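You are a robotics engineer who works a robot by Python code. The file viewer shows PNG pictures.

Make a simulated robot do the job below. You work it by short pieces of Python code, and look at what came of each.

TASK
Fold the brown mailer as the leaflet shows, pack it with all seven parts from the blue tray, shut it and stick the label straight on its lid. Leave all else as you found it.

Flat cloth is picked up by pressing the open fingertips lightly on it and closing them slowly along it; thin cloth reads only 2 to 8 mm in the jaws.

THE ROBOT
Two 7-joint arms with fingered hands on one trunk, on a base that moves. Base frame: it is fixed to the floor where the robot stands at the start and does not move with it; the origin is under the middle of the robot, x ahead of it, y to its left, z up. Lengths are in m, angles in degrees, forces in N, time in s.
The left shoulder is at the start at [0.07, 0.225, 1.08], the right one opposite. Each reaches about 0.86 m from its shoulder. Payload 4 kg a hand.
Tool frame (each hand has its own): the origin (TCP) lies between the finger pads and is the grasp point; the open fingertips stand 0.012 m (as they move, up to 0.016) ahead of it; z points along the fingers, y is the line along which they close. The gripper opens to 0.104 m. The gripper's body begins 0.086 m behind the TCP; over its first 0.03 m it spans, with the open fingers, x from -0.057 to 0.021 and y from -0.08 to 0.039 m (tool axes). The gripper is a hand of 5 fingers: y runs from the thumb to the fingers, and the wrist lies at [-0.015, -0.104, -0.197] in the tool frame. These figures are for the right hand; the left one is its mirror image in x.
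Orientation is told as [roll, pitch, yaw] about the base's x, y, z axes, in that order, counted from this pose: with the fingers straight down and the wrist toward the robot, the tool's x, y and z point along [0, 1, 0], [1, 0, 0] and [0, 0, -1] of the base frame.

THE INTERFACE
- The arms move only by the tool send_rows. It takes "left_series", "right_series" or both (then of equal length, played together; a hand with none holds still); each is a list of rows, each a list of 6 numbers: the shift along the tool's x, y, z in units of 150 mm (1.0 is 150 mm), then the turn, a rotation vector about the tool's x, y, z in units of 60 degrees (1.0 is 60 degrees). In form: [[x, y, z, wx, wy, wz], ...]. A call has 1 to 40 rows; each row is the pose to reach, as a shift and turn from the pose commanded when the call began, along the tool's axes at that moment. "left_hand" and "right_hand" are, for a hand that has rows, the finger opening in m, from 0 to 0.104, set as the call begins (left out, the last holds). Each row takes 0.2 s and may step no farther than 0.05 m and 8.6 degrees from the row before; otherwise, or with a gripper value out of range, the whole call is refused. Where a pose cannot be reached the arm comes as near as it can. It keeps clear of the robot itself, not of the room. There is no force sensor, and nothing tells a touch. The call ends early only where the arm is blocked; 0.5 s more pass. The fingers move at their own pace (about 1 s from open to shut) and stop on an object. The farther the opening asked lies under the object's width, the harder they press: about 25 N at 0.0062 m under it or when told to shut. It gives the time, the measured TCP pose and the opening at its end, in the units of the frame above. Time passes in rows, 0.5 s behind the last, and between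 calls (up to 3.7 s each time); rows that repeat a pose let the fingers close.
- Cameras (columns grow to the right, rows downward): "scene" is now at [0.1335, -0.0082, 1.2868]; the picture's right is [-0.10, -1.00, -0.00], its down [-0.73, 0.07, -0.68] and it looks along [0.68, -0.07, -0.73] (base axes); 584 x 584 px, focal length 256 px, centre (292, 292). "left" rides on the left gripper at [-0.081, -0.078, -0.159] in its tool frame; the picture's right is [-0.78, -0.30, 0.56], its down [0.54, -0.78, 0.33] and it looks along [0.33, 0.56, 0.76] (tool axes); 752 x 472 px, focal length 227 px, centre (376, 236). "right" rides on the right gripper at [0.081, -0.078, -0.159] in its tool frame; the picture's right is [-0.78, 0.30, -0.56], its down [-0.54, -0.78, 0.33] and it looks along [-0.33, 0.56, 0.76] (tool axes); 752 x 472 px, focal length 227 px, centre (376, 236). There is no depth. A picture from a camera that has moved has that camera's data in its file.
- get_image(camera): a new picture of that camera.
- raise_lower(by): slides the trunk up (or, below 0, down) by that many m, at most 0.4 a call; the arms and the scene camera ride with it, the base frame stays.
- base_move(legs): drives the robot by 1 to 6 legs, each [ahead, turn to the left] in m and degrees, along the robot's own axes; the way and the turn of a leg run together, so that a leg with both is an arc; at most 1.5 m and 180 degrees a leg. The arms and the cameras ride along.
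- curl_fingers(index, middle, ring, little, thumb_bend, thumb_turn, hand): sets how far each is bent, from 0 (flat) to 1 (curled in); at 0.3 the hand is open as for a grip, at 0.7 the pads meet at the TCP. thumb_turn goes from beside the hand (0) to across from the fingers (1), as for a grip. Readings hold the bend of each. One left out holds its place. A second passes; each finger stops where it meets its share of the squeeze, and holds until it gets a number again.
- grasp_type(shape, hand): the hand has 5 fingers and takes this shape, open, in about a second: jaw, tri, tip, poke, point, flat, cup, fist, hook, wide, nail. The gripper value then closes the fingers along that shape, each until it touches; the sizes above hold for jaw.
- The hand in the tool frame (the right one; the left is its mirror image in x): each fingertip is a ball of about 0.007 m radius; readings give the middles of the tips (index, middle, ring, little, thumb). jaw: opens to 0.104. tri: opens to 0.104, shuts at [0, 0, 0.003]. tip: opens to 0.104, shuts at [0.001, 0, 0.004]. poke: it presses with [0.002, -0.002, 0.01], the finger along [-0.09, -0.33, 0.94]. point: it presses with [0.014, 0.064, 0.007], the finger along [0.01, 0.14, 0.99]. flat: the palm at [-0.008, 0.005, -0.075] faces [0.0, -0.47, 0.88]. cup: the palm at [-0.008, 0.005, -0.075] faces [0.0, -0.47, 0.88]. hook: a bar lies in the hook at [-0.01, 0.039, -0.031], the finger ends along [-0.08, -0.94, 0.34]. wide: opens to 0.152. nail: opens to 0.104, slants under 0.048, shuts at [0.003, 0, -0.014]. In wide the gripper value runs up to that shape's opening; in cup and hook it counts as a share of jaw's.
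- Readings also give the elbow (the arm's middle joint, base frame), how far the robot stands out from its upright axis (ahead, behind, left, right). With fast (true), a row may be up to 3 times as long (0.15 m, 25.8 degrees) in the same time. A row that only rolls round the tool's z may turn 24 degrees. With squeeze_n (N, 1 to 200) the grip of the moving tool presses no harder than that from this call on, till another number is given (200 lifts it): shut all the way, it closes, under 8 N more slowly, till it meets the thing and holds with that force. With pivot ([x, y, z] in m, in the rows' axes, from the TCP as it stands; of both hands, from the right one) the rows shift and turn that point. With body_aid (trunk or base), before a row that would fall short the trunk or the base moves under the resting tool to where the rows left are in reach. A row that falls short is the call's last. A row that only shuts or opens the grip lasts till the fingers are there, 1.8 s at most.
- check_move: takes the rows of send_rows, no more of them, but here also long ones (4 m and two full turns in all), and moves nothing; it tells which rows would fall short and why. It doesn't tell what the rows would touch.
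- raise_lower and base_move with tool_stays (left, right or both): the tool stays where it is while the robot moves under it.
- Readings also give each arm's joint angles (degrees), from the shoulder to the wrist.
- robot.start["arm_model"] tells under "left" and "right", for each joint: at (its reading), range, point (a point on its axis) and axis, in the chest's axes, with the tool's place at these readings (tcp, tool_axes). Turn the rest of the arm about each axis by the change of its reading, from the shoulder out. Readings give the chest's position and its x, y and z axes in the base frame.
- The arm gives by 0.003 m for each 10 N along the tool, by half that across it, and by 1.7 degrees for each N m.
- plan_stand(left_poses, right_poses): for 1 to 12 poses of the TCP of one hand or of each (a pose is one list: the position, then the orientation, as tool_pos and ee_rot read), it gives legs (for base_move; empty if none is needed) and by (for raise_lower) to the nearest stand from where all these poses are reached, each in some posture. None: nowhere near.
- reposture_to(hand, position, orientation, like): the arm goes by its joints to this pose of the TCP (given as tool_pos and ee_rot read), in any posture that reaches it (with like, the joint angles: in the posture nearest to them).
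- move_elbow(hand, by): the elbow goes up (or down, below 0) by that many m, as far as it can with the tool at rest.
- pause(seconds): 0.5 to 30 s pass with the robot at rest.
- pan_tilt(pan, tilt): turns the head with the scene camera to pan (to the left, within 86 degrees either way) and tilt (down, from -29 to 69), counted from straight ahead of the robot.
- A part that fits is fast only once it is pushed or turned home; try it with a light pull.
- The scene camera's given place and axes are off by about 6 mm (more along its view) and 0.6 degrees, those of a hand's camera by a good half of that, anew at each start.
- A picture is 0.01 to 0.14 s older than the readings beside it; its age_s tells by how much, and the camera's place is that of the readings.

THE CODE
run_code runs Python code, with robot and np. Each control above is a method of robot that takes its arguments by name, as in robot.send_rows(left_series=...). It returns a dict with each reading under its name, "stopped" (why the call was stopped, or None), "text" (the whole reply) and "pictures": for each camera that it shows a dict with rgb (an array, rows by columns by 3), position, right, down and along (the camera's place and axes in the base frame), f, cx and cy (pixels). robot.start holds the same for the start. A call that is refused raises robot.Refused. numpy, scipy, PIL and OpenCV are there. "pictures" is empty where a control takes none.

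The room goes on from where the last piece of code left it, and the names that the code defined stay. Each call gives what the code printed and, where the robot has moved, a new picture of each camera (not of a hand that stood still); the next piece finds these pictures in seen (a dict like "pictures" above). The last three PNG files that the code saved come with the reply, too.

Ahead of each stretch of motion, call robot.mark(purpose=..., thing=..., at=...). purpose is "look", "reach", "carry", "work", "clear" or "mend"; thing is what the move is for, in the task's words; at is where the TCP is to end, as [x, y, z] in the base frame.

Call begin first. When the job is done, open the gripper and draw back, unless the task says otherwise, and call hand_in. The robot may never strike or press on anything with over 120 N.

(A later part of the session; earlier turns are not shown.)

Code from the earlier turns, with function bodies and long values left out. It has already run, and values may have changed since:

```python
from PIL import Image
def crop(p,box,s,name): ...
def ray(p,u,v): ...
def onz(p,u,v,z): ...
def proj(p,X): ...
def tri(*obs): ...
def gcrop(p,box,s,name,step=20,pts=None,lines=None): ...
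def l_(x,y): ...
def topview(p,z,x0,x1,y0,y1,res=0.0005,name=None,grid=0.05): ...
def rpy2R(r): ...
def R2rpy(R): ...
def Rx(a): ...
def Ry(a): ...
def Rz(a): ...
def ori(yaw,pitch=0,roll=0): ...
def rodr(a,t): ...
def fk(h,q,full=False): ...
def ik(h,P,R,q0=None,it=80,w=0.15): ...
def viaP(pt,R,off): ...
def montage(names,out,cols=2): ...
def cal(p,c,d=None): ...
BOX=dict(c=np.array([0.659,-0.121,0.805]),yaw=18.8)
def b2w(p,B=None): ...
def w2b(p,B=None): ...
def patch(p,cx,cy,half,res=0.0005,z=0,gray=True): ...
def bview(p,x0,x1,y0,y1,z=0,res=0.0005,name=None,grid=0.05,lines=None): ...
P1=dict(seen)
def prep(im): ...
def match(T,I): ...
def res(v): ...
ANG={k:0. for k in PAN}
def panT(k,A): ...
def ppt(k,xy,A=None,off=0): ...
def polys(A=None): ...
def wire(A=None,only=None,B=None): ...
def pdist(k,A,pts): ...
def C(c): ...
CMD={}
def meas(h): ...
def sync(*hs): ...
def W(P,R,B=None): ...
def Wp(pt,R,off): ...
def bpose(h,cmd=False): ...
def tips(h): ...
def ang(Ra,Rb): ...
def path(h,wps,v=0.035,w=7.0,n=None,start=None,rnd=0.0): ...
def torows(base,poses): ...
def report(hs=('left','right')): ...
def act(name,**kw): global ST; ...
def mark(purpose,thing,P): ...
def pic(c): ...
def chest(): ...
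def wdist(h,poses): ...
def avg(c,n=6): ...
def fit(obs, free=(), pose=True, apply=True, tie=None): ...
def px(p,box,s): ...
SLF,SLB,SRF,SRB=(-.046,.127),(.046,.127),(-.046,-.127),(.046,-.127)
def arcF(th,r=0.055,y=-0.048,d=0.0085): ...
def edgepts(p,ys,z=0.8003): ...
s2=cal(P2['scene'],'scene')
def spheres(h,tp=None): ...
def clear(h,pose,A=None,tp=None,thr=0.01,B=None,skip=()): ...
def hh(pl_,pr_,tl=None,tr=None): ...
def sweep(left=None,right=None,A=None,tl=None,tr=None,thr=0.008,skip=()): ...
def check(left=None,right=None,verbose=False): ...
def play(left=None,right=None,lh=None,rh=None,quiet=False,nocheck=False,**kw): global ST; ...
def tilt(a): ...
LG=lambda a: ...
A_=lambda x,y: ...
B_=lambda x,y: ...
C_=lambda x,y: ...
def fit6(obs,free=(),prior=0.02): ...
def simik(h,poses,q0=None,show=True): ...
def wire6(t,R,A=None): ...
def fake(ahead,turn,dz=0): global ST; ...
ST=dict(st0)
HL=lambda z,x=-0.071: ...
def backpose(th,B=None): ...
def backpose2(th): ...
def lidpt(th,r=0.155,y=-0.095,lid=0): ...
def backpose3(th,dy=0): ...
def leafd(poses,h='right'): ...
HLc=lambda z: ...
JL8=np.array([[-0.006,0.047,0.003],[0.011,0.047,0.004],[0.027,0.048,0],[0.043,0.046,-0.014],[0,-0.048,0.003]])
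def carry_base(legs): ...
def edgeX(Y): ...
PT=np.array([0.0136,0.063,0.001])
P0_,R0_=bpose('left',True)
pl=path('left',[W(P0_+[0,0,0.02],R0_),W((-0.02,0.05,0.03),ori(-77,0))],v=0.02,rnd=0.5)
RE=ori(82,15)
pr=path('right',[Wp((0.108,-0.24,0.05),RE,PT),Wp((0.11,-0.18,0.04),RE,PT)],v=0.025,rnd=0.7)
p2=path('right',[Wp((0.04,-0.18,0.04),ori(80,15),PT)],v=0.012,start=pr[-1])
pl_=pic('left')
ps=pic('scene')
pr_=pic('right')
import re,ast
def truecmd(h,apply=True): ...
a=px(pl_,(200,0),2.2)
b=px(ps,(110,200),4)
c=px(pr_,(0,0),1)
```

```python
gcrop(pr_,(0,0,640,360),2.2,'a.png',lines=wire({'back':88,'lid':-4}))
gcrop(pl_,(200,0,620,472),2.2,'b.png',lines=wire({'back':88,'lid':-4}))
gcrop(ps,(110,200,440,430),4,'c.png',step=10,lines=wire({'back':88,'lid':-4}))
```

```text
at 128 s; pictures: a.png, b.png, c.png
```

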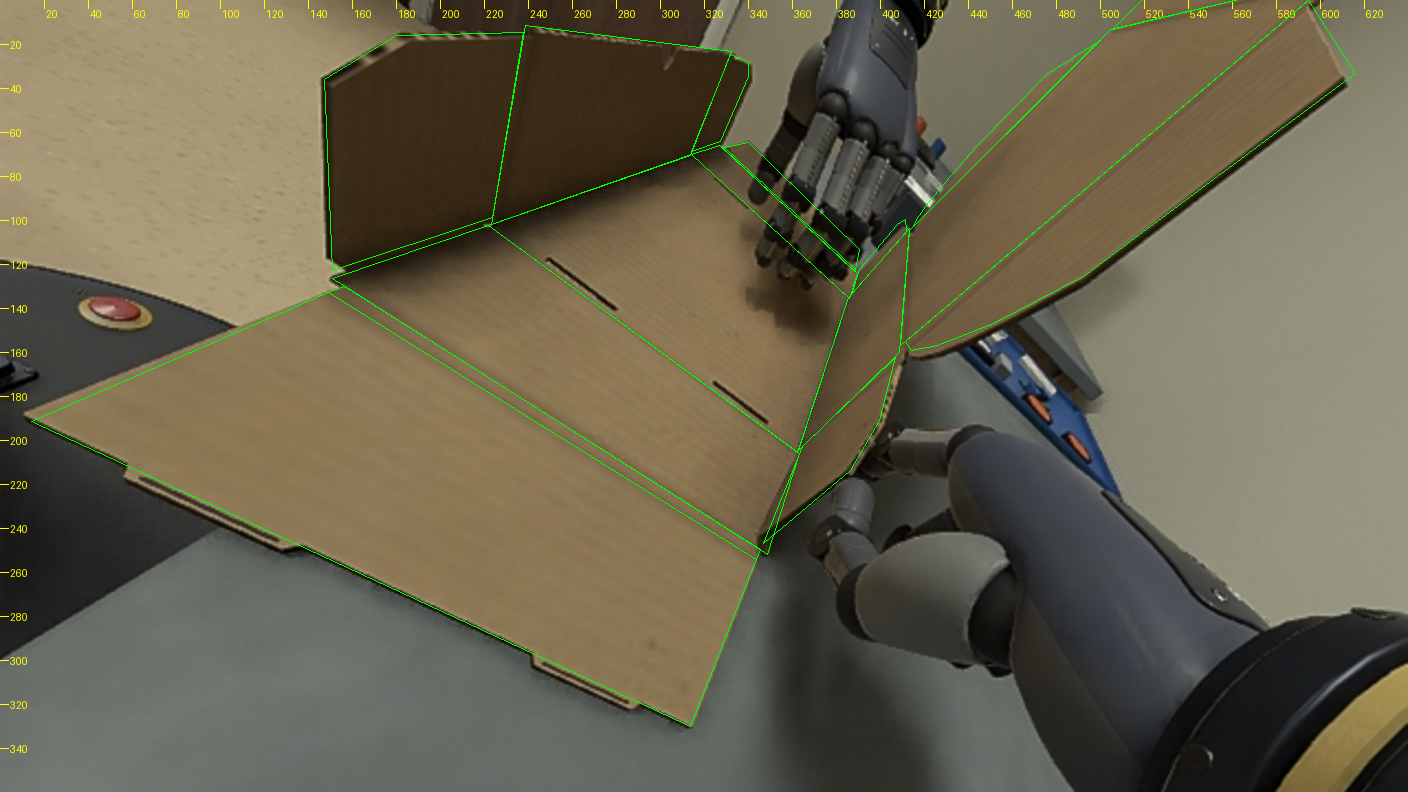

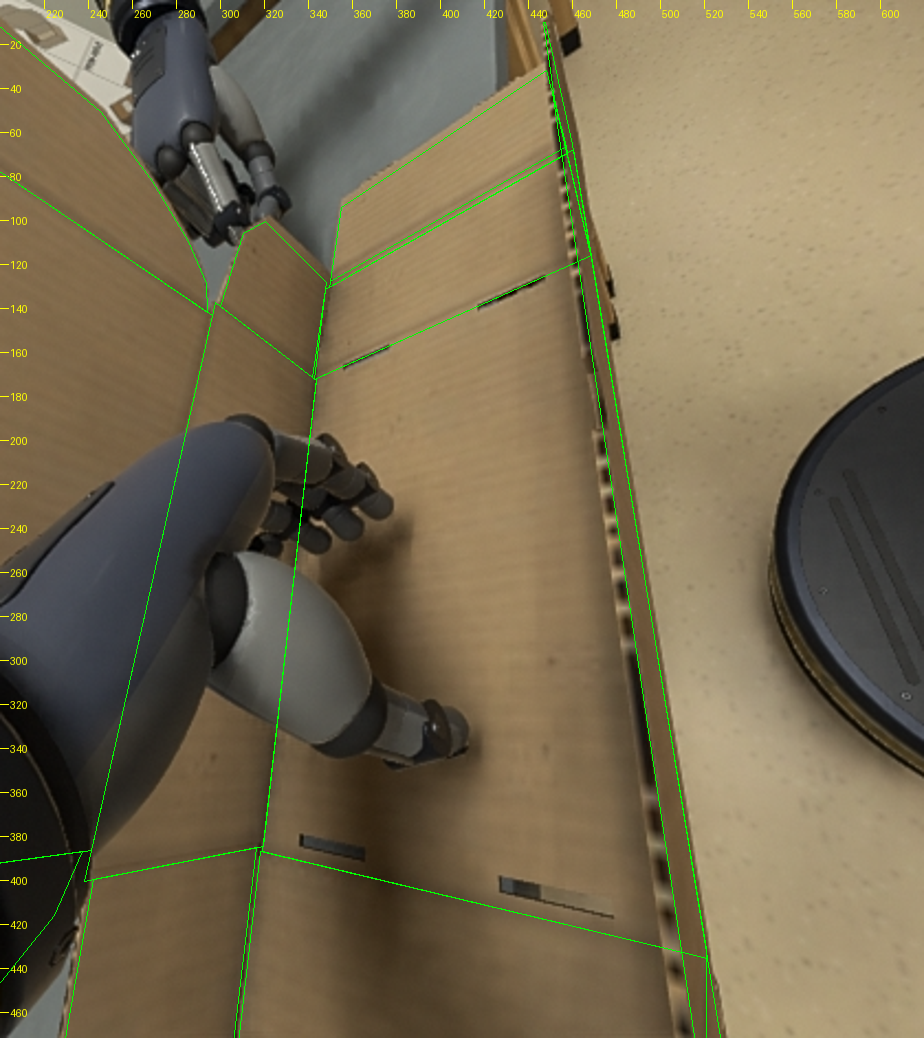

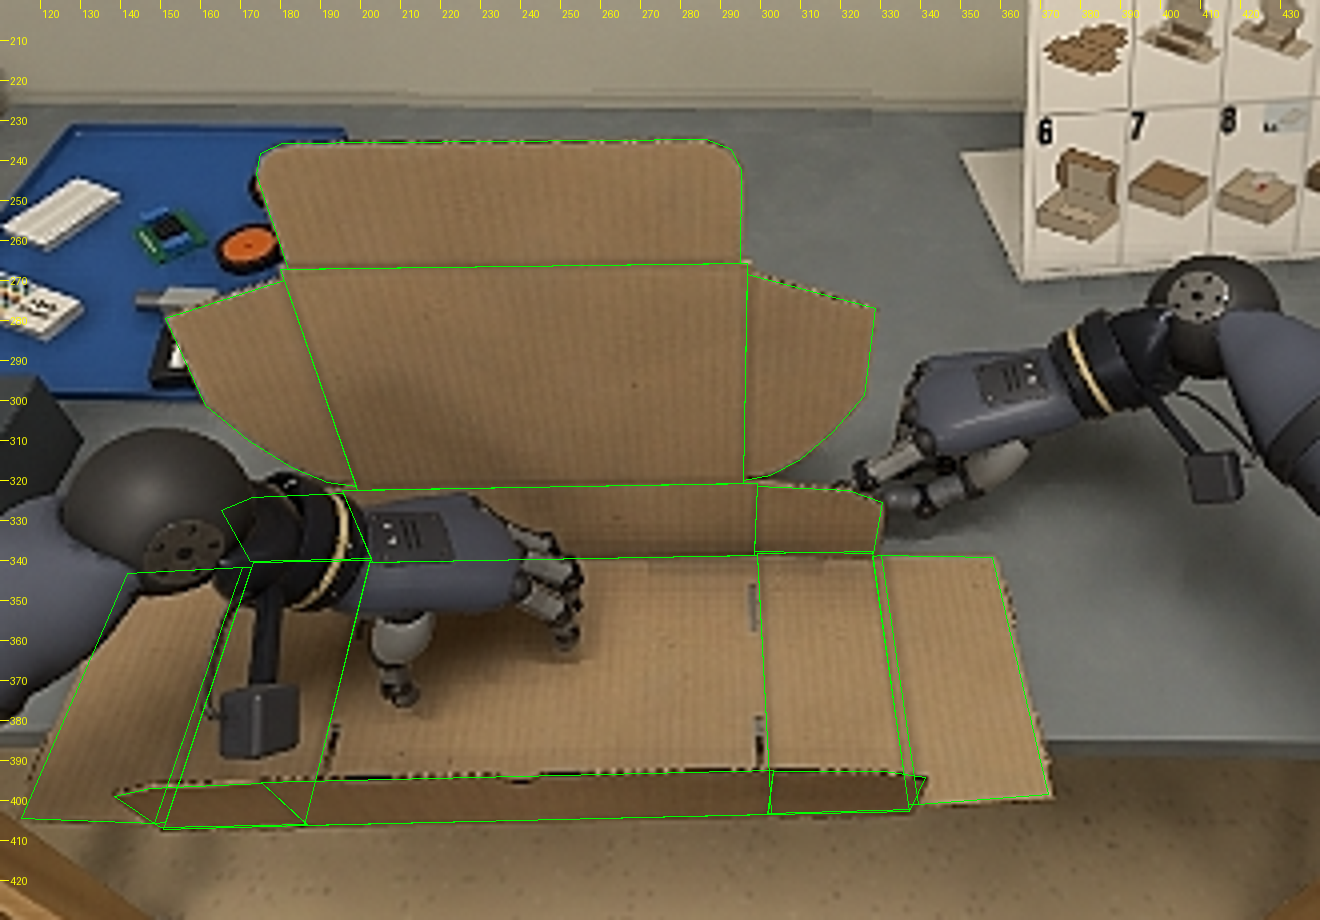

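```python
ANG.update(back=88,lid=-4,front=88,earBR=0);truecmd('right')
def earpose(k,phi,d=0.058,hgt=0.04):
    s=1 if k[-1]=='L' else -1;bk=k[3]=='B'
    p=ppt(k,((0.0865+hgt)*(1 if bk else -1),s*(0.13+d)),{k:phi},-0.0085)
    yw=np.interp(phi,[0,60,130],[82,78,58]) if bk else np.interp(phi,[0,60,130],[72,82,100])
    return Wp(p,ori(-s*yw,15),PT*[-s,1,1])
HLc=lambda z:W((0.01,0.05,z),ori(-80,0))
phs=[0,15,30,45,60,75,90,105,118,129]
EP=[earpose('earBR',f) for f in phs]
for f,P in zip(phs,EP):print(f,clear('right',P,{'earBR':f},thr=0.006),hh(HLc(0.012),P))
print(clear('left',HLc(0.012),thr=0.012))
```

```text
right true cmd - mine, mm [-0.5  0.7 -1.1] spread [0.4 0.4 0.3]
0 {'earBR:index': -2, 'earBR:index_tip': 1, 'earBR:thumb_tip': 5} (179, 'middle', 'index_tip')
15 {'earBR:index_tip': 1, 'earBR:index': 1} (175, 'middle', 'index_tip')
30 {'earBR:index_tip': 1, 'earBR:index': 2} (168, 'middle', 'index_tip')
45 {'earBR:index_tip': 1, 'earBR:index': 3} (158, 'middle', 'index_tip')
60 {'earBR:index_tip': 1, 'earBR:index': 4} (147, 'middle', 'index_tip')
75 {'earBR:index_tip': 1, 'earBR:index': 4} (133, 'middle', 'index_tip')
90 {'earBR:index_tip': 1, 'earBR:index': 4} (118, 'middle', 'index_tip')
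105 {'earBR:index_tip': 1, 'earBR:index': 4} (103, 'middle', 'index_tip')
118 {'earBR:index_tip': 0, 'earBR:index': 4} (90, 'middle', 'index_tip')
129 {'earBR:index_tip': 0, 'earBR:index': 4} (81, 'middle', 'index_tip')
{'floor:middle_tip': -2, 'floor:index_tip': -1, 'floor:thumb_tip': -1, 'floor:ring_tip': 1, 'table:middle_tip': 1, 'table:index_tip': 2, 'table:thumb_tip': 2, 'table:ring_tip': 4, 'floor:index': 7, 'floor:middle': 7, 'floor:ring': 9, 'table:middle': 9, 'floor:thumb': 10, 'table:index': 10, 'table:ring': 12}
at 128 s; pictures: scene
```

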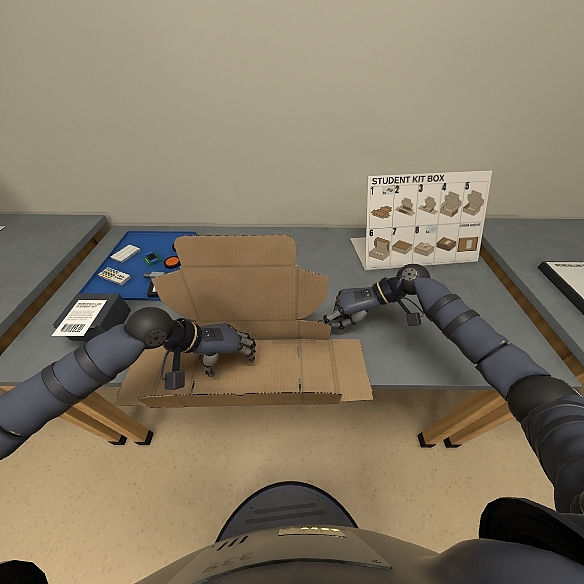

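```python
pl=path('left',[HLc(0.017),HLc(0.006)+(0.0055,)],v=0.015)
pr=path('right',[EP[0]],n=len(pl)+1);pr+=path('right',EP[1:],v=0.016,start=pr[-1])
mark("work","back right ear of the mailer",pr[-1][0])
play(pl,pr)
plm=pic('left');prm=pic('right')
pr=path('right',[earpose('earBR',105),earpose('earBR',80),Wp((0.0,-0.2,0.042),ori(74,15),PT)],v=0.025,rnd=0.5)
mark("clear","back right ear of the mailer",pr[-1][0])
play(right=pr)
pl_=pic('left');pr_=pic('right')
gcrop(plm,(240,0,520,270),3,'/tmp/w/1.png',lines=wire({'earBR':129}));gcrop(pl_,(240,0,520,270),3,'/tmp/w/2.png',lines=wire({'earBR':90}));montage(['/tmp/w/1.png','/tmp/w/2.png'],'a.png')
```

```text
t 131.7 rows 14
left box [0.0099 0.0485 0.0136] err mm [-0.1 -1.5  7.6] deg 0.8 gap 0.0795 q [37.1, 43.3, -54.1, 103.5, 78.1, -63.1, -42.2]
right box [ 0.0173 -0.1597  0.0264] err mm [ 0.4 -0.5 -1.2] deg 0.1 gap 0.0961 q [12.8, 42.0, -36.4, 118.0, 51.3, -47.8, -12.0]
t 133.2 rows 5
right box [-0.0036 -0.2621  0.0286] err mm [0.1 0.4 1.9] deg 0.3 gap 0.0961 q [9.9, 60.4, -32.0, 112.3, 94.6, -45.1, -53.0]
at 133 s; pictures: scene, right, left, 1.png, 2.png, a.png
```

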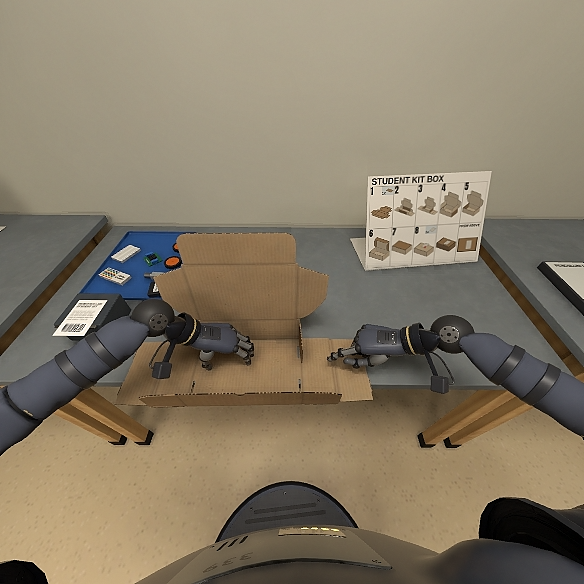

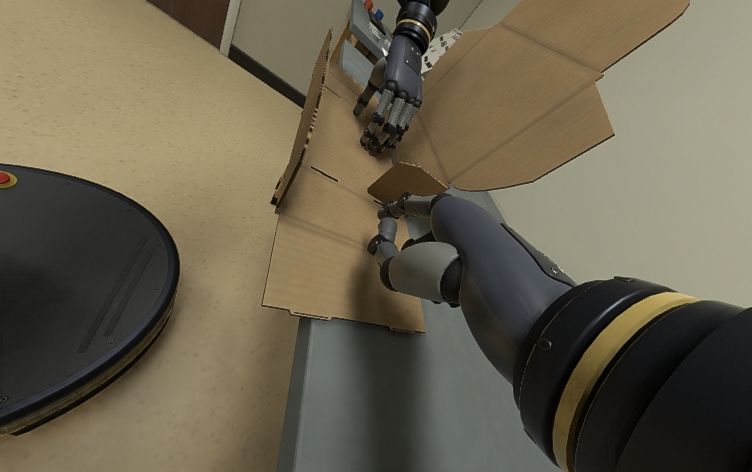

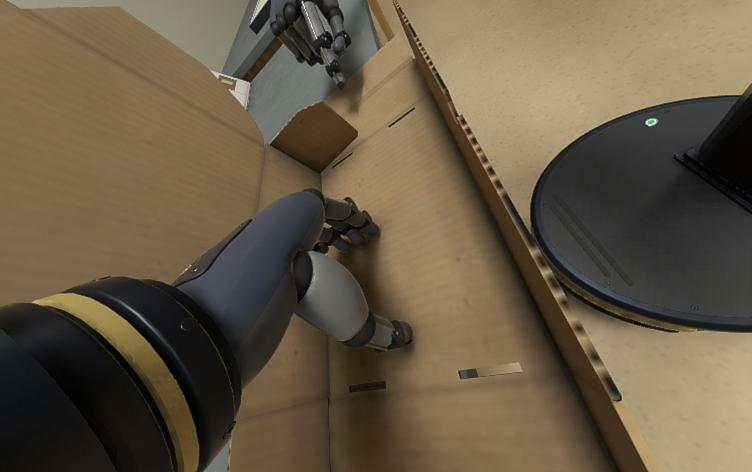

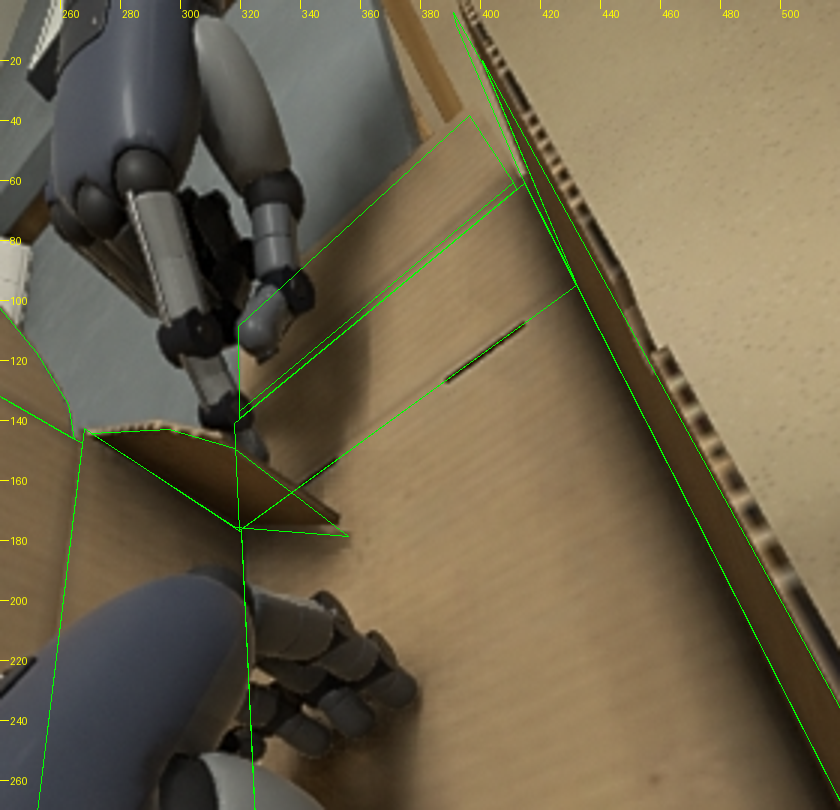

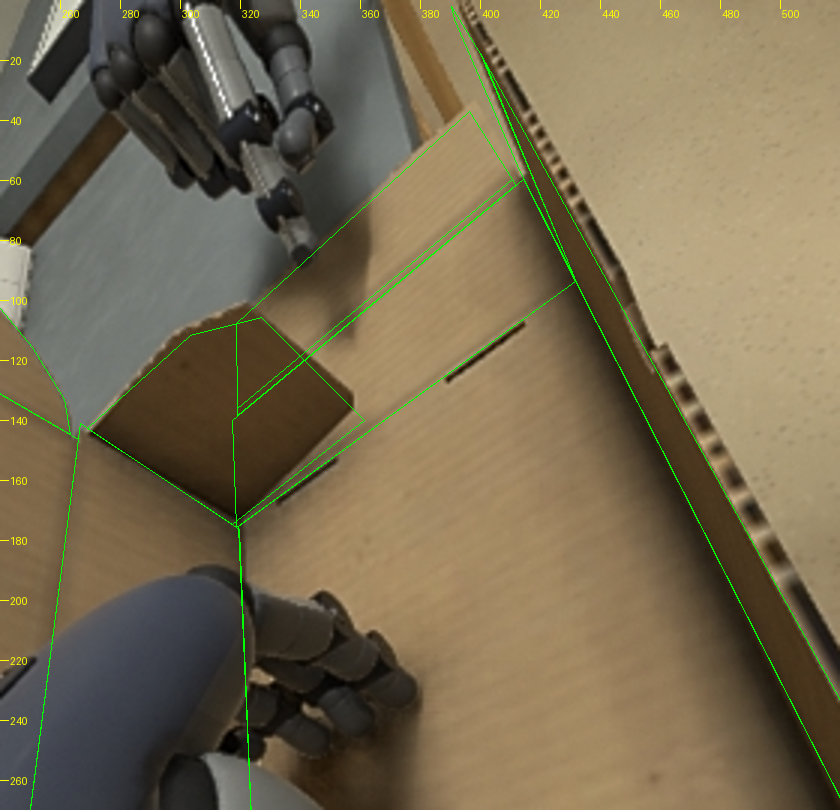

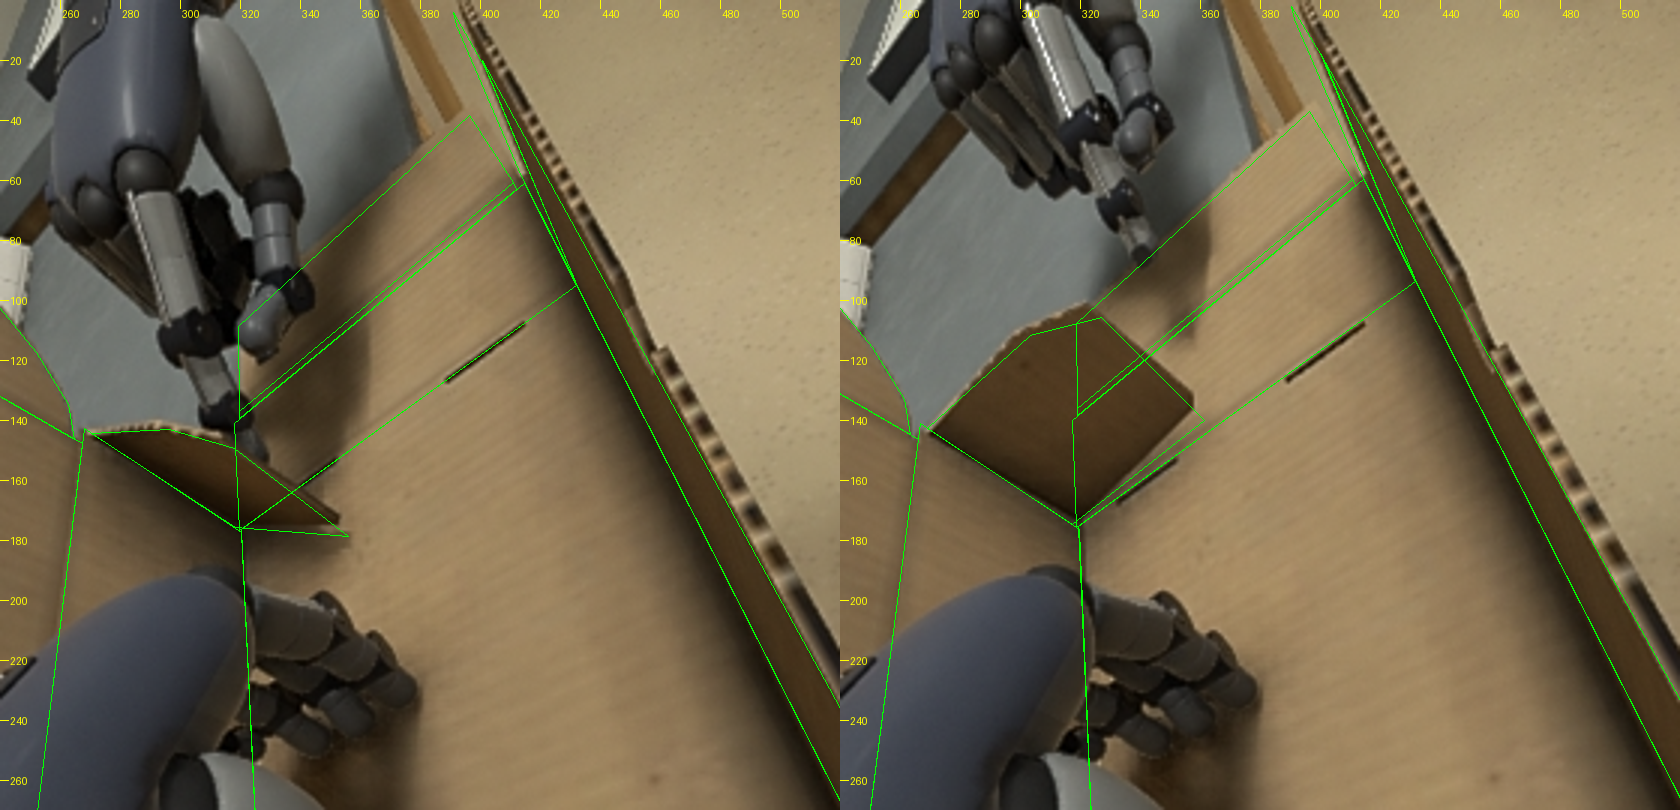

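```python
ANG.update(earBR=86,back=87)
import io
def gimg(*a,**k):
    buf=io.BytesIO();buf.name='x.png';gcrop(a[0],a[1],a[2],buf,**k);buf.seek(0);return Image.open(buf).convert('RGB')
def mont(ims,out,cols=2):
    w=max(i.width for i in ims);h=max(i.height for i in ims)
    M=Image.new('RGB',(w*cols,h*((len(ims)+cols-1)//cols)))
    for k,i in enumerate(ims):M.paste(i,((k%cols)*w,(k//cols)*h))
    M.save(out)
phs=[0,15,30,45,60,75,90,105,119,132]
EP=[earpose('earFR',f) for f in phs]
for f,P in zip(phs,EP):print(f,clear('right',P,{'earFR':f},thr=0.006),hh(CMD['left'],P))
pr=path('right',[Wp((-0.05,-0.24,0.042),ori(73,15),PT),Wp((-0.11,-0.24,0.042),ori(72,15),PT),Wp((-0.112,-0.195,0.041),ori(72,15),PT),EP[0]],v=0.025,rnd=0.7)
sweep(right=pr[:-1],thr=0.006)
mark("reach","front right ear of the mailer",pr[-1][0])
p2=path('right',EP[1:],v=0.016,start=pr[-1]);print(check(right=pr+p2))
```

```text
0 {'earFR:index_tip': 1, 'earFR:index': 1} (203, 'index', 'index_tip')
15 {'earFR:index_tip': 1, 'earFR:index': 2} (197, 'index', 'index_tip')
30 {'earFR:index_tip': 1, 'earFR:index': 3} (187, 'index', 'index_tip')
45 {'earFR:index_tip': 1, 'earFR:index': 4} (175, 'index', 'index_tip')
60 {'earFR:index_tip': 1, 'earFR:index': 4} (162, 'index', 'index_tip')
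75 {'earFR:index_tip': 1, 'earFR:index': 4} (147, 'middle', 'index_tip')
90 {'earFR:index_tip': 1, 'earFR:index': 4} (132, 'index', 'index_tip')
105 {'earFR:index_tip': 1, 'earFR:index': 4} (117, 'index', 'index_tip')
119 {'earFR:index_tip': 1, 'earFR:index': 4} (105, 'index', 'index_tip')
132 {'earBR:ring': -3, 'earFR:index_tip': 1, 'earBR:little': 2, 'earFR:index': 4} (97, 'index', 'index_tip')
True
at 133 s; pictures: scene
```

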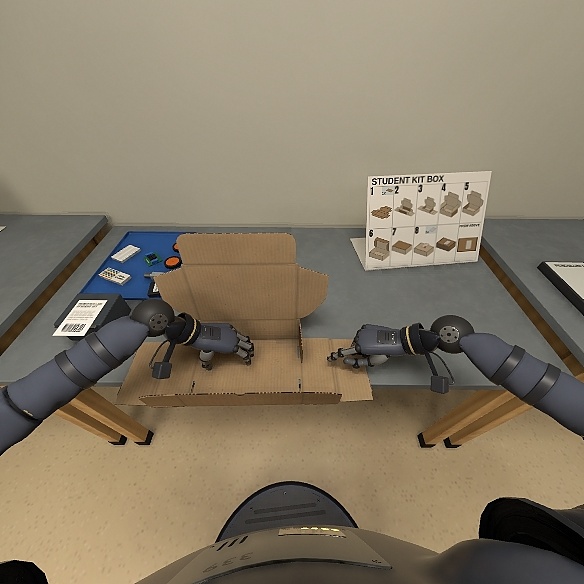

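```python
def earpose(k,phi,d=0.058,hgt=0.04):
    s=1 if k[-1]=='L' else -1;bk=k[3]=='B'
    p=ppt(k,((0.0865+hgt)*(1 if bk else -1),s*(0.13+d)),{k:phi},-0.0085)
    yw=np.interp(phi,[0,60,130],[82,78,58]) if bk else np.interp(phi,[0,60,130],[72,80,86])
    return Wp(p,ori(-s*yw,15),PT*[-s,1,1])
EP=[earpose('earFR',f) for f in phs];print(clear('right',EP[-1],{'earFR':132},thr=0.006))
p2=path('right',EP[1:],v=0.016,start=pr[-1])
mark("work","front right ear of the mailer",p2[-1][0])
play(right=pr+p2)
pr=path('right',[earpose('earFR',105),earpose('earFR',78),Wp((-0.025,-0.17,0.075),ori(80,10),PT),W((0.01,-0.21,0.125),ori(80,0))],v=0.028,rnd=0.6)
sweep(right=pr[3:],A={'earFR':88},thr=0.006)
mark("clear","front right ear of the mailer",pr[-1][0])
play(right=pr)
act('grasp_type',shape='jaw',hand='right')
pl_=pic('left');pr_=pic('right')
gcrop(pl_,(240,0,520,270),3,'a.png',lines=wire({'earFR':90}))
```

```text
{'earFR:index_tip': 0, 'earFR:index': 3}
t 137.1 rows 17
right box [-0.0296 -0.1598  0.0286] err mm [ 0.2 -0.4  1. ] deg 0.1 gap 0.0 q [19.2, 45.9, -41.0, 113.9, 82.1, -55.0, -46.8]
t 139.1 rows 7
right box [ 0.0101 -0.2104  0.1246] err mm [ 0.1 -0.4 -0.4] deg 0.3 gap 0.0 q [37.6, 48.8, -39.8, 118.5, 79.3, -75.4, -24.7]
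at 140 s; pictures: scene, right, a.png
```

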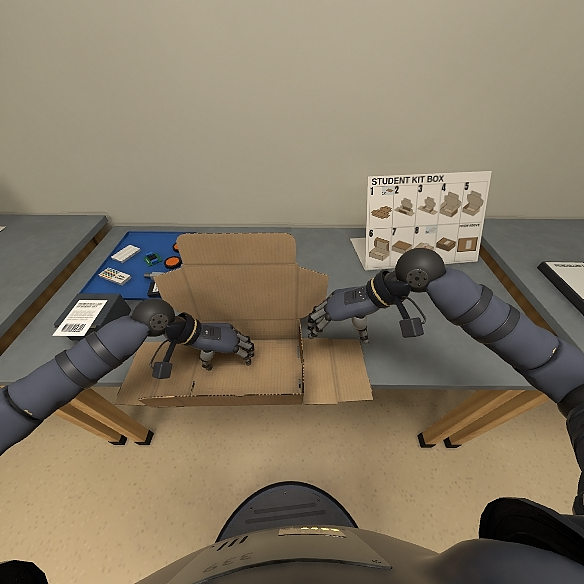

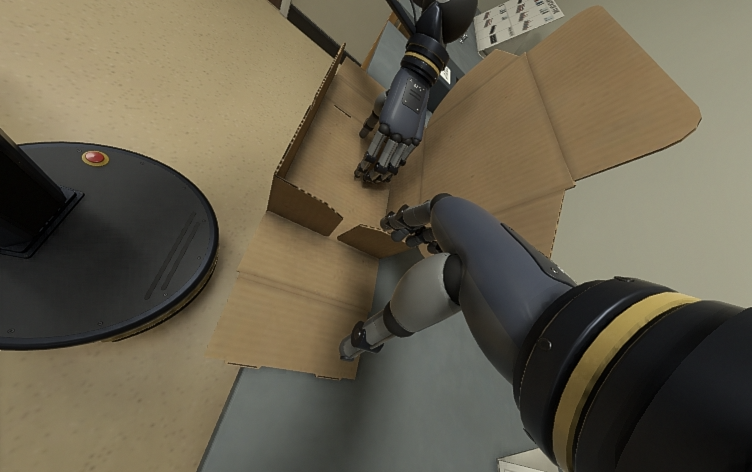

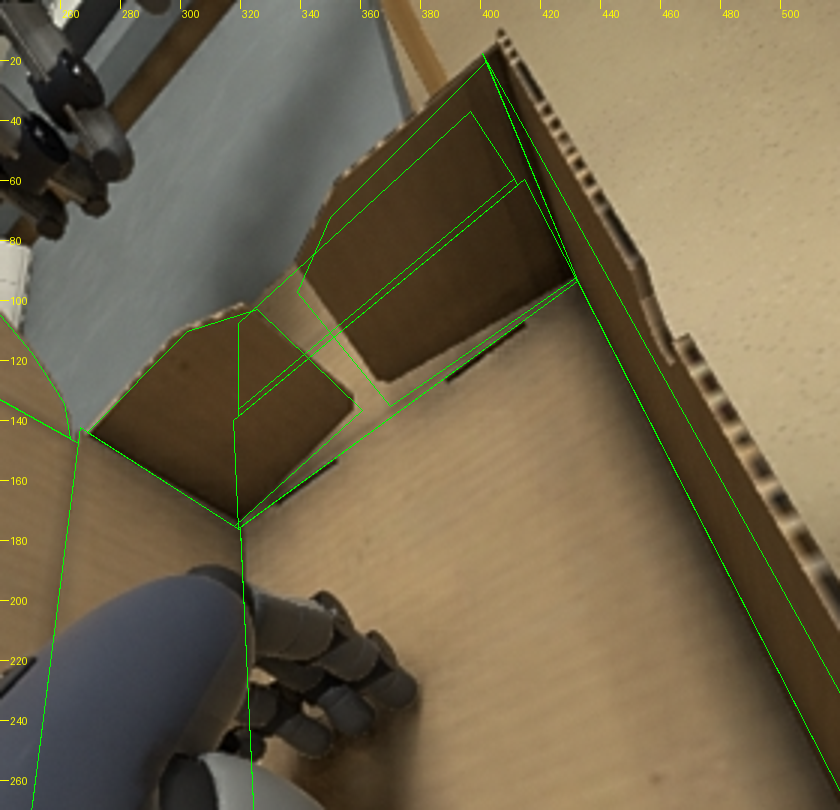

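```python
ANG.update(earFR=86,front=85.5,back=86.5)
HRc=lambda z:W((0.01,-0.045,z),ori(80,0))
JR8=JL8*[-1,1,1]
pl=path('left',[HLc(0.05),W((0.005,0.09,0.11),ori(-80,0)),W((0.02,0.30,0.10),ori(-80,10))],v=0.032,rnd=1)
pr=path('right',[W((0.01,-0.17,0.125),ori(80,0))],n=3);pr+=path('right',[W((0.01,-0.05,0.115),ori(80,0)),HRc(0.06),HRc(0.017),HRc(0.006)+(0.0055,)],v=0.03,rnd=0.8,start=pr[-1])
sweep(pl,pr,tr=JR8,thr=0.004)
mark("reach","floor of the mailer",pr[-1][0])
play(pl,pr,rh=0.08)
r=act('grasp_type',shape='point',hand='left');print(r['left_fingertips'],tips('right'))
```

```text
11 L {} R {'floor:thumb_tip': -2, 'floor:middle_tip': -2, 'floor:index_tip': -1, 'table:middle_tip': 0, 'table:thumb_tip': 1, 'table:index_tip': 1, 'floor:ring_tip': 2} 
12 L {} R {'floor:middle_tip': -7, 'floor:thumb_tip': -7, 'floor:index_tip': -6, 'table:middle_tip': -5, 'table:index_tip': -4, 'table:thumb_tip': -4, 'floor:ring_tip': -3, 'table:ring_tip': -1, 'floor:index': 1, 'floor:middle': 1, 'table:middle': 3, 'table:index': 4} 
t 143.9 rows 13
left box [0.0177 0.2983 0.0997] err mm [-2.3 -1.7 -0.3] deg 0.4 gap 0.0793 q [34.7, 65.6, -35.5, 82.5, 116.6, -79.9, -82.2]
right box [ 0.0098 -0.0437  0.0145] err mm [-0.2  1.3  8.5] deg 0.9 gap 0.0813 q [37.3, 23.6, -57.7, 102.3, 54.9, -65.7, -17.7]
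[[-0.0138, 0.0642, -0.0011], [0.0103, -0.0069, -0.0551], [0.0251, -0.011, -0.0568], [0.0372, -0.0112, -0.0612], [-0.0175, 0.0325, -0.0266]] [[ 0.0131  0.0023  0.0106]
 [ 0.0298  0.0008  0.0104]
 [ 0.046  -0.0019  0.0156]
 [ 0.0609 -0.0052  0.0288]
 [ 0.0009 -0.0919  0.0101]]
at 146 s; pictures: scene, right, left
```

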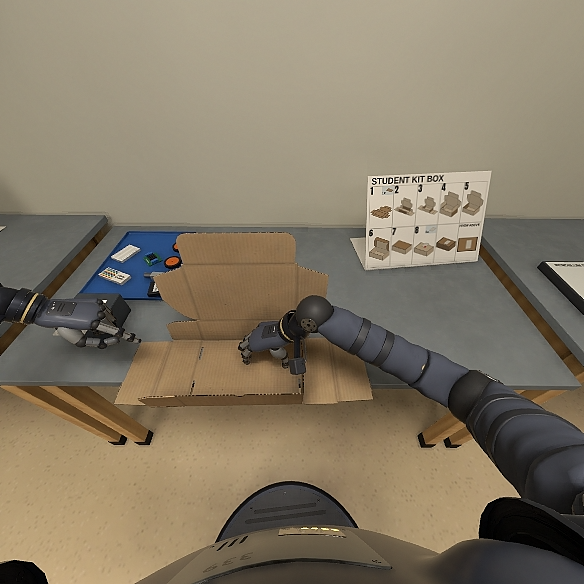

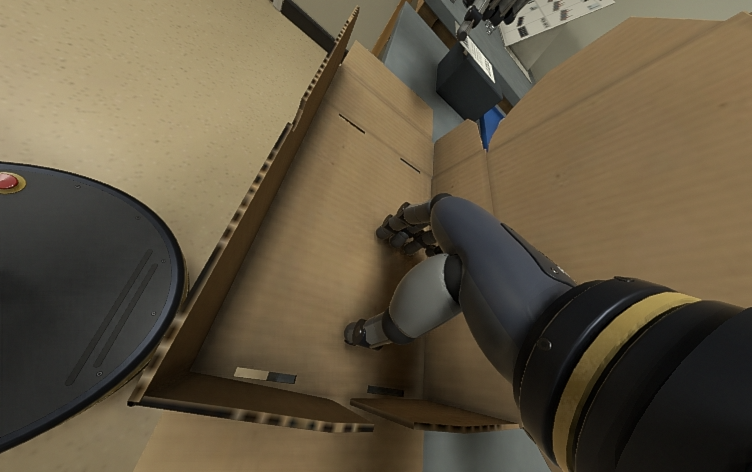

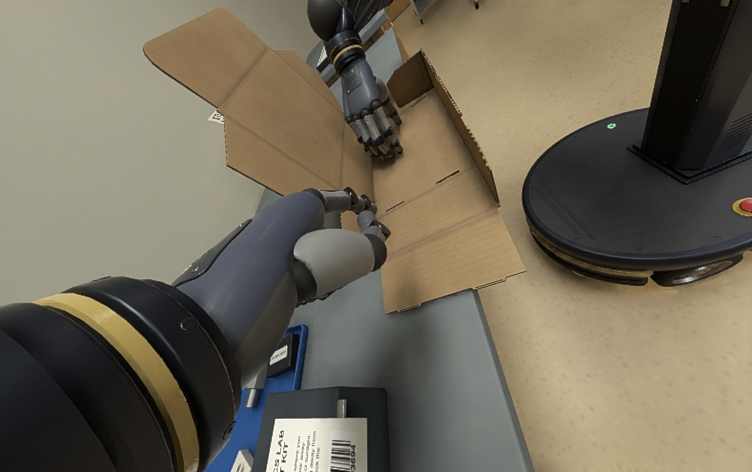

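```python
pl_=pic('left');pr_=pic('right');ps=pic('scene')
l1=cal(P1['left'],'left')
mont([gimg(l1,(280,320,380,440),6,step=10),gimg(s2,(45,298,145,362),7,step=10),gimg(pr_,(425,25,525,125),7,step=10),gimg(pl_,(240,372,400,472),5,step=10)],'a.png')
gcrop(pr_,(100,0,560,472),2.2,'b.png',lines=wire())
```

```text
at 146 s; pictures: a.png, b.png
```

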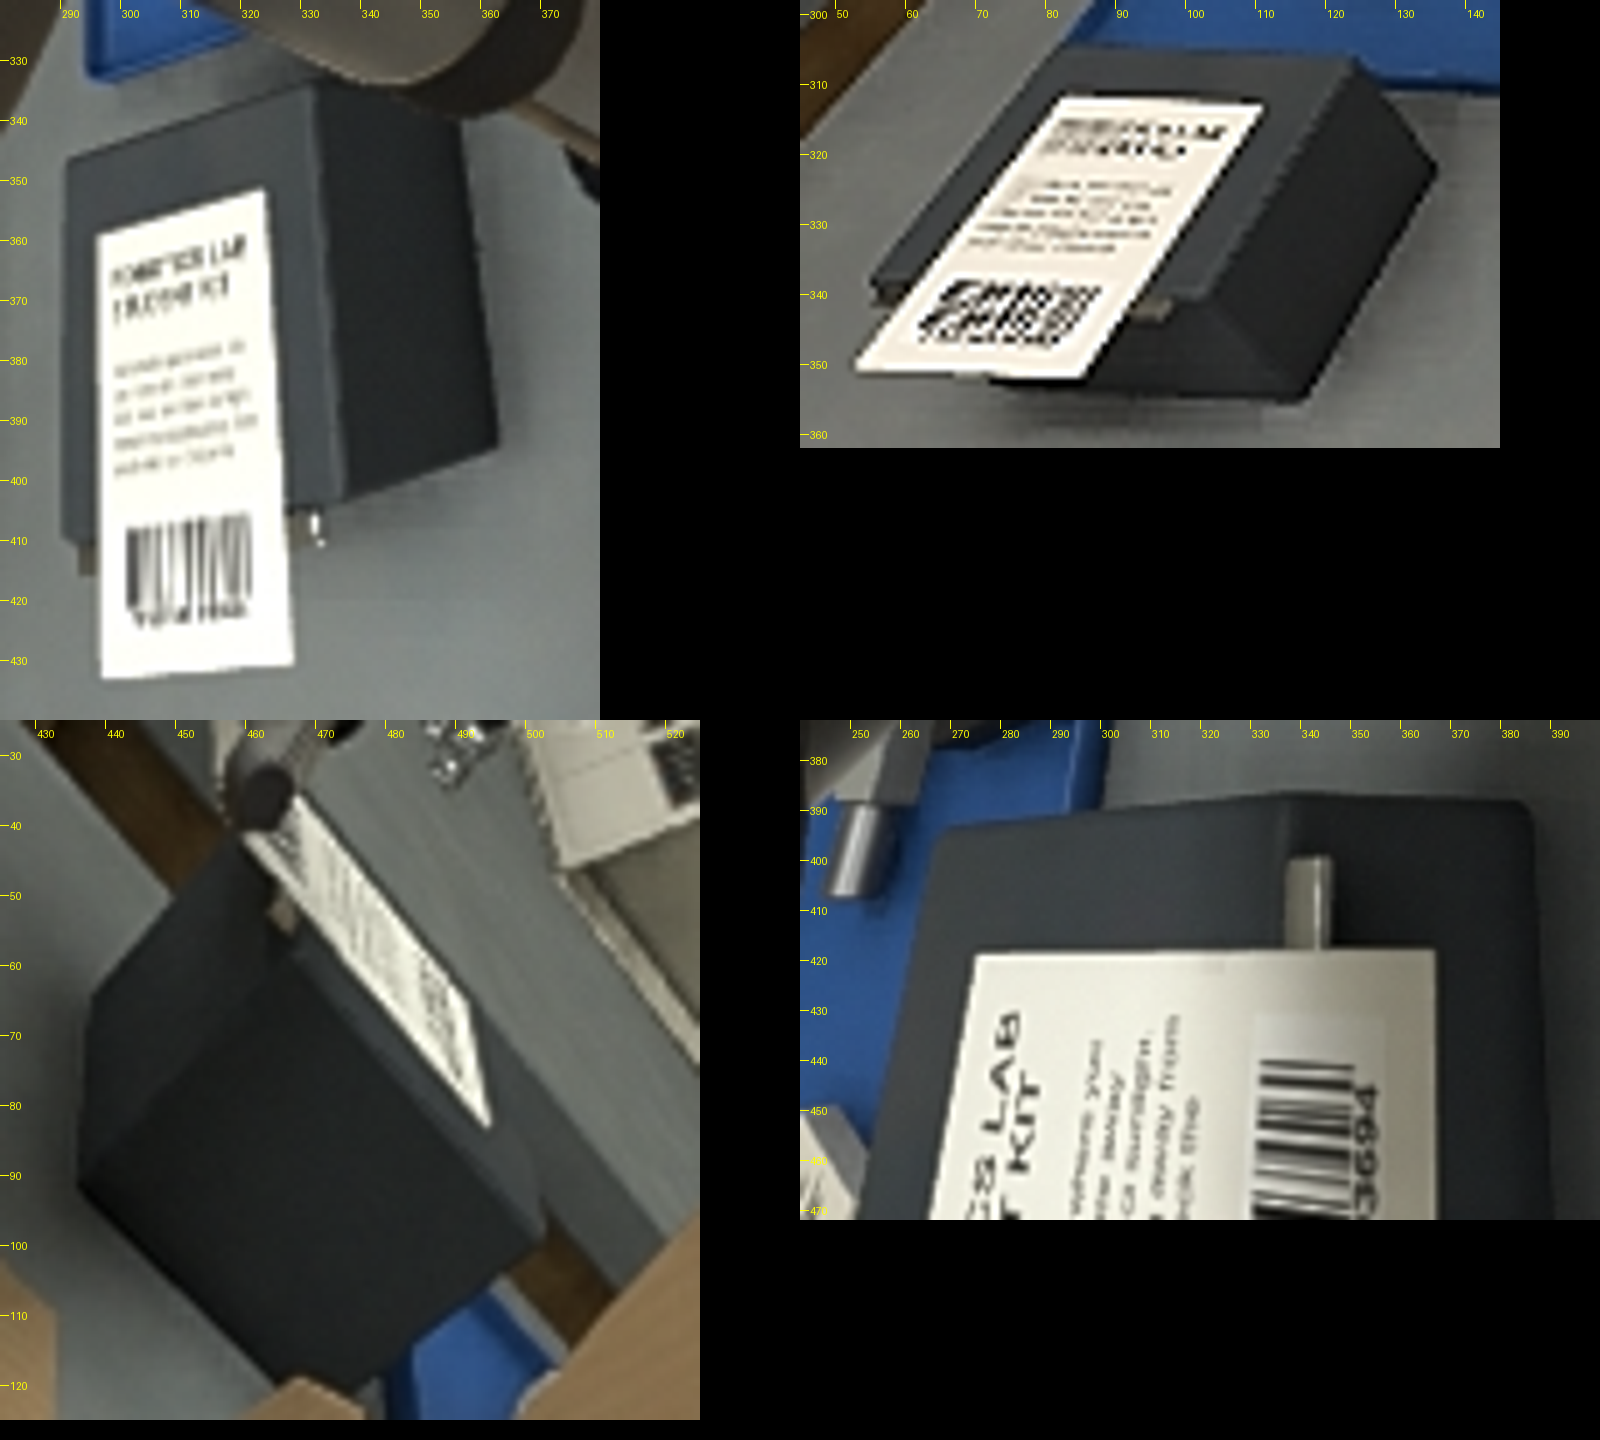

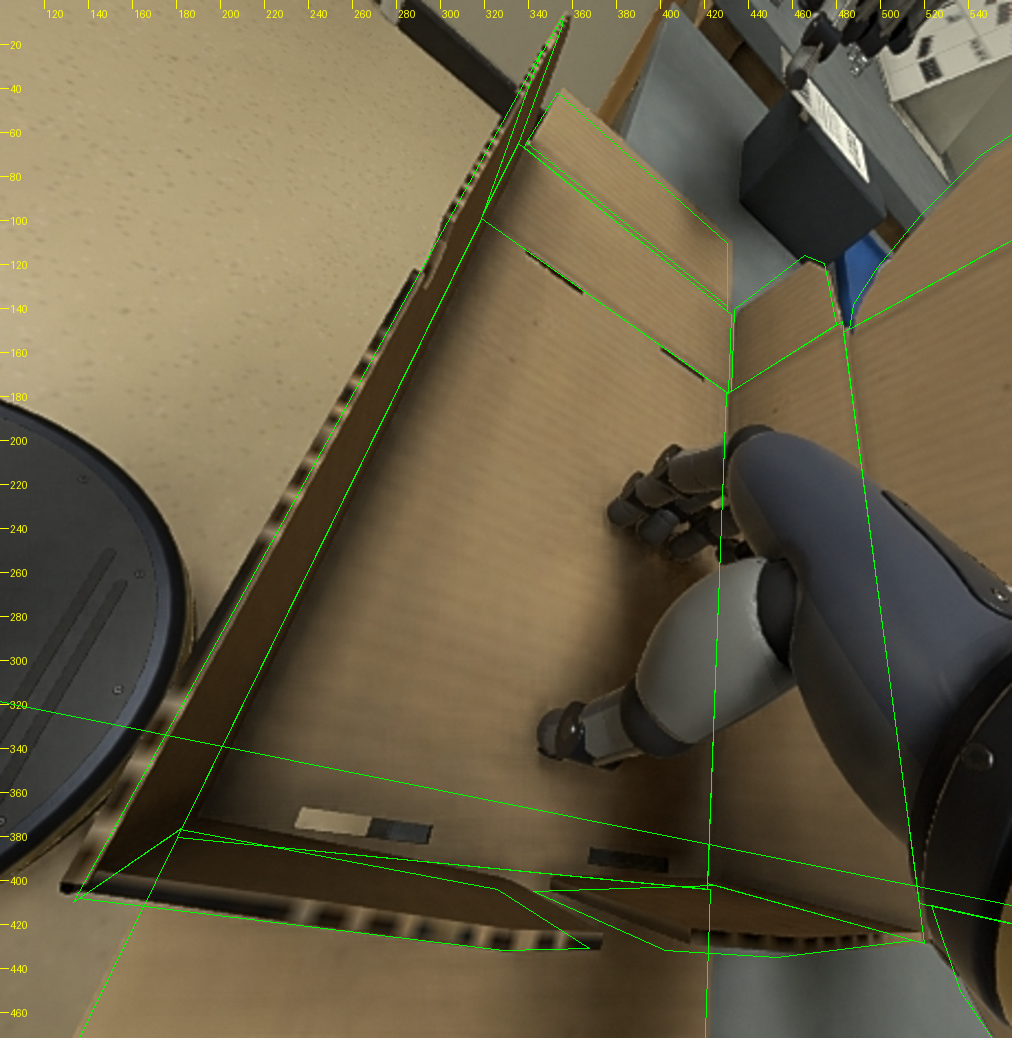

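```python
A_=lambda x,y:(l1,280+x/6,320+y/6);B_=lambda x,y:(s2,45+(x-800)/7,298+y/7);C_=lambda x,y:(pr_,425+x/7,25+(y-720)/7);D_=lambda x,y:(pl_,240+(x-800)/5,372+(y-720)/5)
LAB={}
for n,o in dict(farR=[A_(265,189),B_(1264,104),C_(490,1130),D_(975,955)],nearR=[A_(295,665),B_(1085,379),D_(1436,951)],farL=[A_(96,237),B_(1061,96),C_(470,1002)],nearL=[A_(101,679),B_(855,371)],dFarR=[A_(315,82),B_(1355,60),D_(935,835)],dNearR=[A_(345,500),B_(1210,298),D_(1290,795)],dBot=[A_(499,446),B_(1305,402),C_(77,1185),D_(1533,803)]).items():
    X,e=tri(*o);LAB[n]=X;print(n,X,w2b(X),e)
def dispd(h,poses,tp=None):
    c_,r_,n_=spheres(h,tp);o=[];D=Rz(10)
    for P,R in poses:
        q=(c_@R.T+P-LAB['dNearR'])@D;d=np.maximum(np.maximum(np.array([-0.045,0,-0.1])-q,q-np.array([0.115,0.11,0.004])),0)
        o.append((np.linalg.norm(d,axis=1)-r_).min())
    return round(min(o),3)
PTL=PT*[-1,1,1];phs=[0,15,30,45,60,75,90,105,118,130]
EP=[earpose('earBL',f,hgt=0.03) for f in phs]
pl=path('left',[Wp((0.10,0.235,0.055),ori(-80,15),PTL),Wp((0.113,0.22,0.035),ori(-80,15),PTL),Wp((0.11,0.19,0.031),ori(-82,15),PTL),EP[0]],v=0.025,rnd=0.6)
sweep(pl[:-1],thr=0.006);p2=path('left',EP[1:],v=0.016,start=pl[-1]);print(dispd('left',pl+p2),wdist('left',pl).max(),check(pl+p2),hh(EP[-1],CMD['right']))
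```

```text
farR [0.637  0.3164 0.8752] [0.1737 0.3889 0.0749] [0.0002, 0.0013, 0.0009, 0.0005]
nearR [0.5238 0.2962 0.8747] [0.0588 0.3924 0.0744] [0.0006, 0.0004, 0.0002]
farL [0.6239 0.3936 0.875 ] [0.1768 0.4672 0.0747] [0.0004, 0.0016, 0.0018]
nearL [0.5101 0.3756 0.8718] [0.0616 0.4729 0.0715] [0.0006, 0.0006]
dFarR [0.6655 0.3004 0.8728] [0.1983 0.3675 0.0725] [0.0013, 0.0016, 0.0007]
dNearR [0.5608 0.281  0.8728] [0.0919 0.3699 0.0725] [0.0011, 0.0009, 0.0002]
dBot [0.5604 0.2818 0.8016] [0.0916 0.3708 0.0013] [0.0011, 0.0005, 0.0011, 0.0017]
0.026 0.6060866530411405 True (73, 'index_tip', 'middle')
at 146 s; pictures: scene
```

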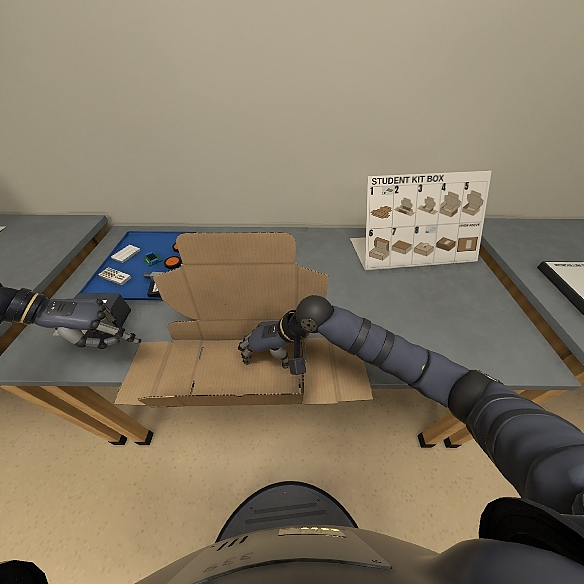

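```python
mark("work","back left ear of the mailer",p2[-1][0])
play(pl+p2)
ANG['earBL']=86
phs=[0,15,30,45,60,75,90,105,119,133]
EP=[earpose('earFL',f,hgt=0.026) for f in phs]
pl=path('left',[earpose('earBL',105,hgt=0.03),earpose('earBL',80,hgt=0.03),Wp((0.0,0.2,0.032),ori(-74,15),PTL),Wp((-0.05,0.24,0.032),ori(-73,15),PTL),Wp((-0.11,0.24,0.03),ori(-72,15),PTL),Wp((-0.113,0.195,0.027),ori(-72,15),PTL),EP[0]],v=0.026,rnd=0.6)
sweep(pl[3:-1],thr=0.005);print(dispd('left',pl))
p2=path('left',EP[1:],v=0.016,start=pl[-1])
mark("work","front left ear of the mailer",p2[-1][0])
play(pl+p2)
pl=path('left',[earpose('earFL',105,hgt=0.026),earpose('earFL',78,hgt=0.03),Wp((-0.06,0.19,0.06),ori(-70,15),PTL),Wp((-0.14,0.21,0.07),ori(-50,20),PTL)],v=0.028,rnd=0.6)
sweep(pl[3:],A={'earFL':88},thr=0.005)
mark("clear","front left ear of the mailer",pl[-1][0])
play(pl)
pl_=pic('left');pr_=pic('right');ANG['earFL']=86
gcrop(pr_,(220,0,520,220),4,'a.png',lines=wire())
```

```text
t 149.3 rows 16
left box [0.0157 0.158  0.0199] err mm [-2.  -0.3  1. ] deg 0.4 gap 0.0 q [18.5, 61.3, -39.6, 104.4, 97.4, -39.6, -51.9]
0.051
t 154.1 rows 22
left box [-0.0313  0.1583  0.0144] err mm [-0.2 -0.2 -1.2] deg 0.2 gap 0.0961 q [20.8, 57.7, -37.7, 97.7, 109.6, -65.0, -79.5]
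t 157.3 rows 8
left box [-0.1687  0.2642  0.0486] err mm [-0.8 -0.2 -0.8] deg 0.3 gap 0.0961 q [72.9, 107.8, -120.7, 120.4, 165.1, -28.2, -119.6]
at 157 s; pictures: scene, right, left, a.png
```

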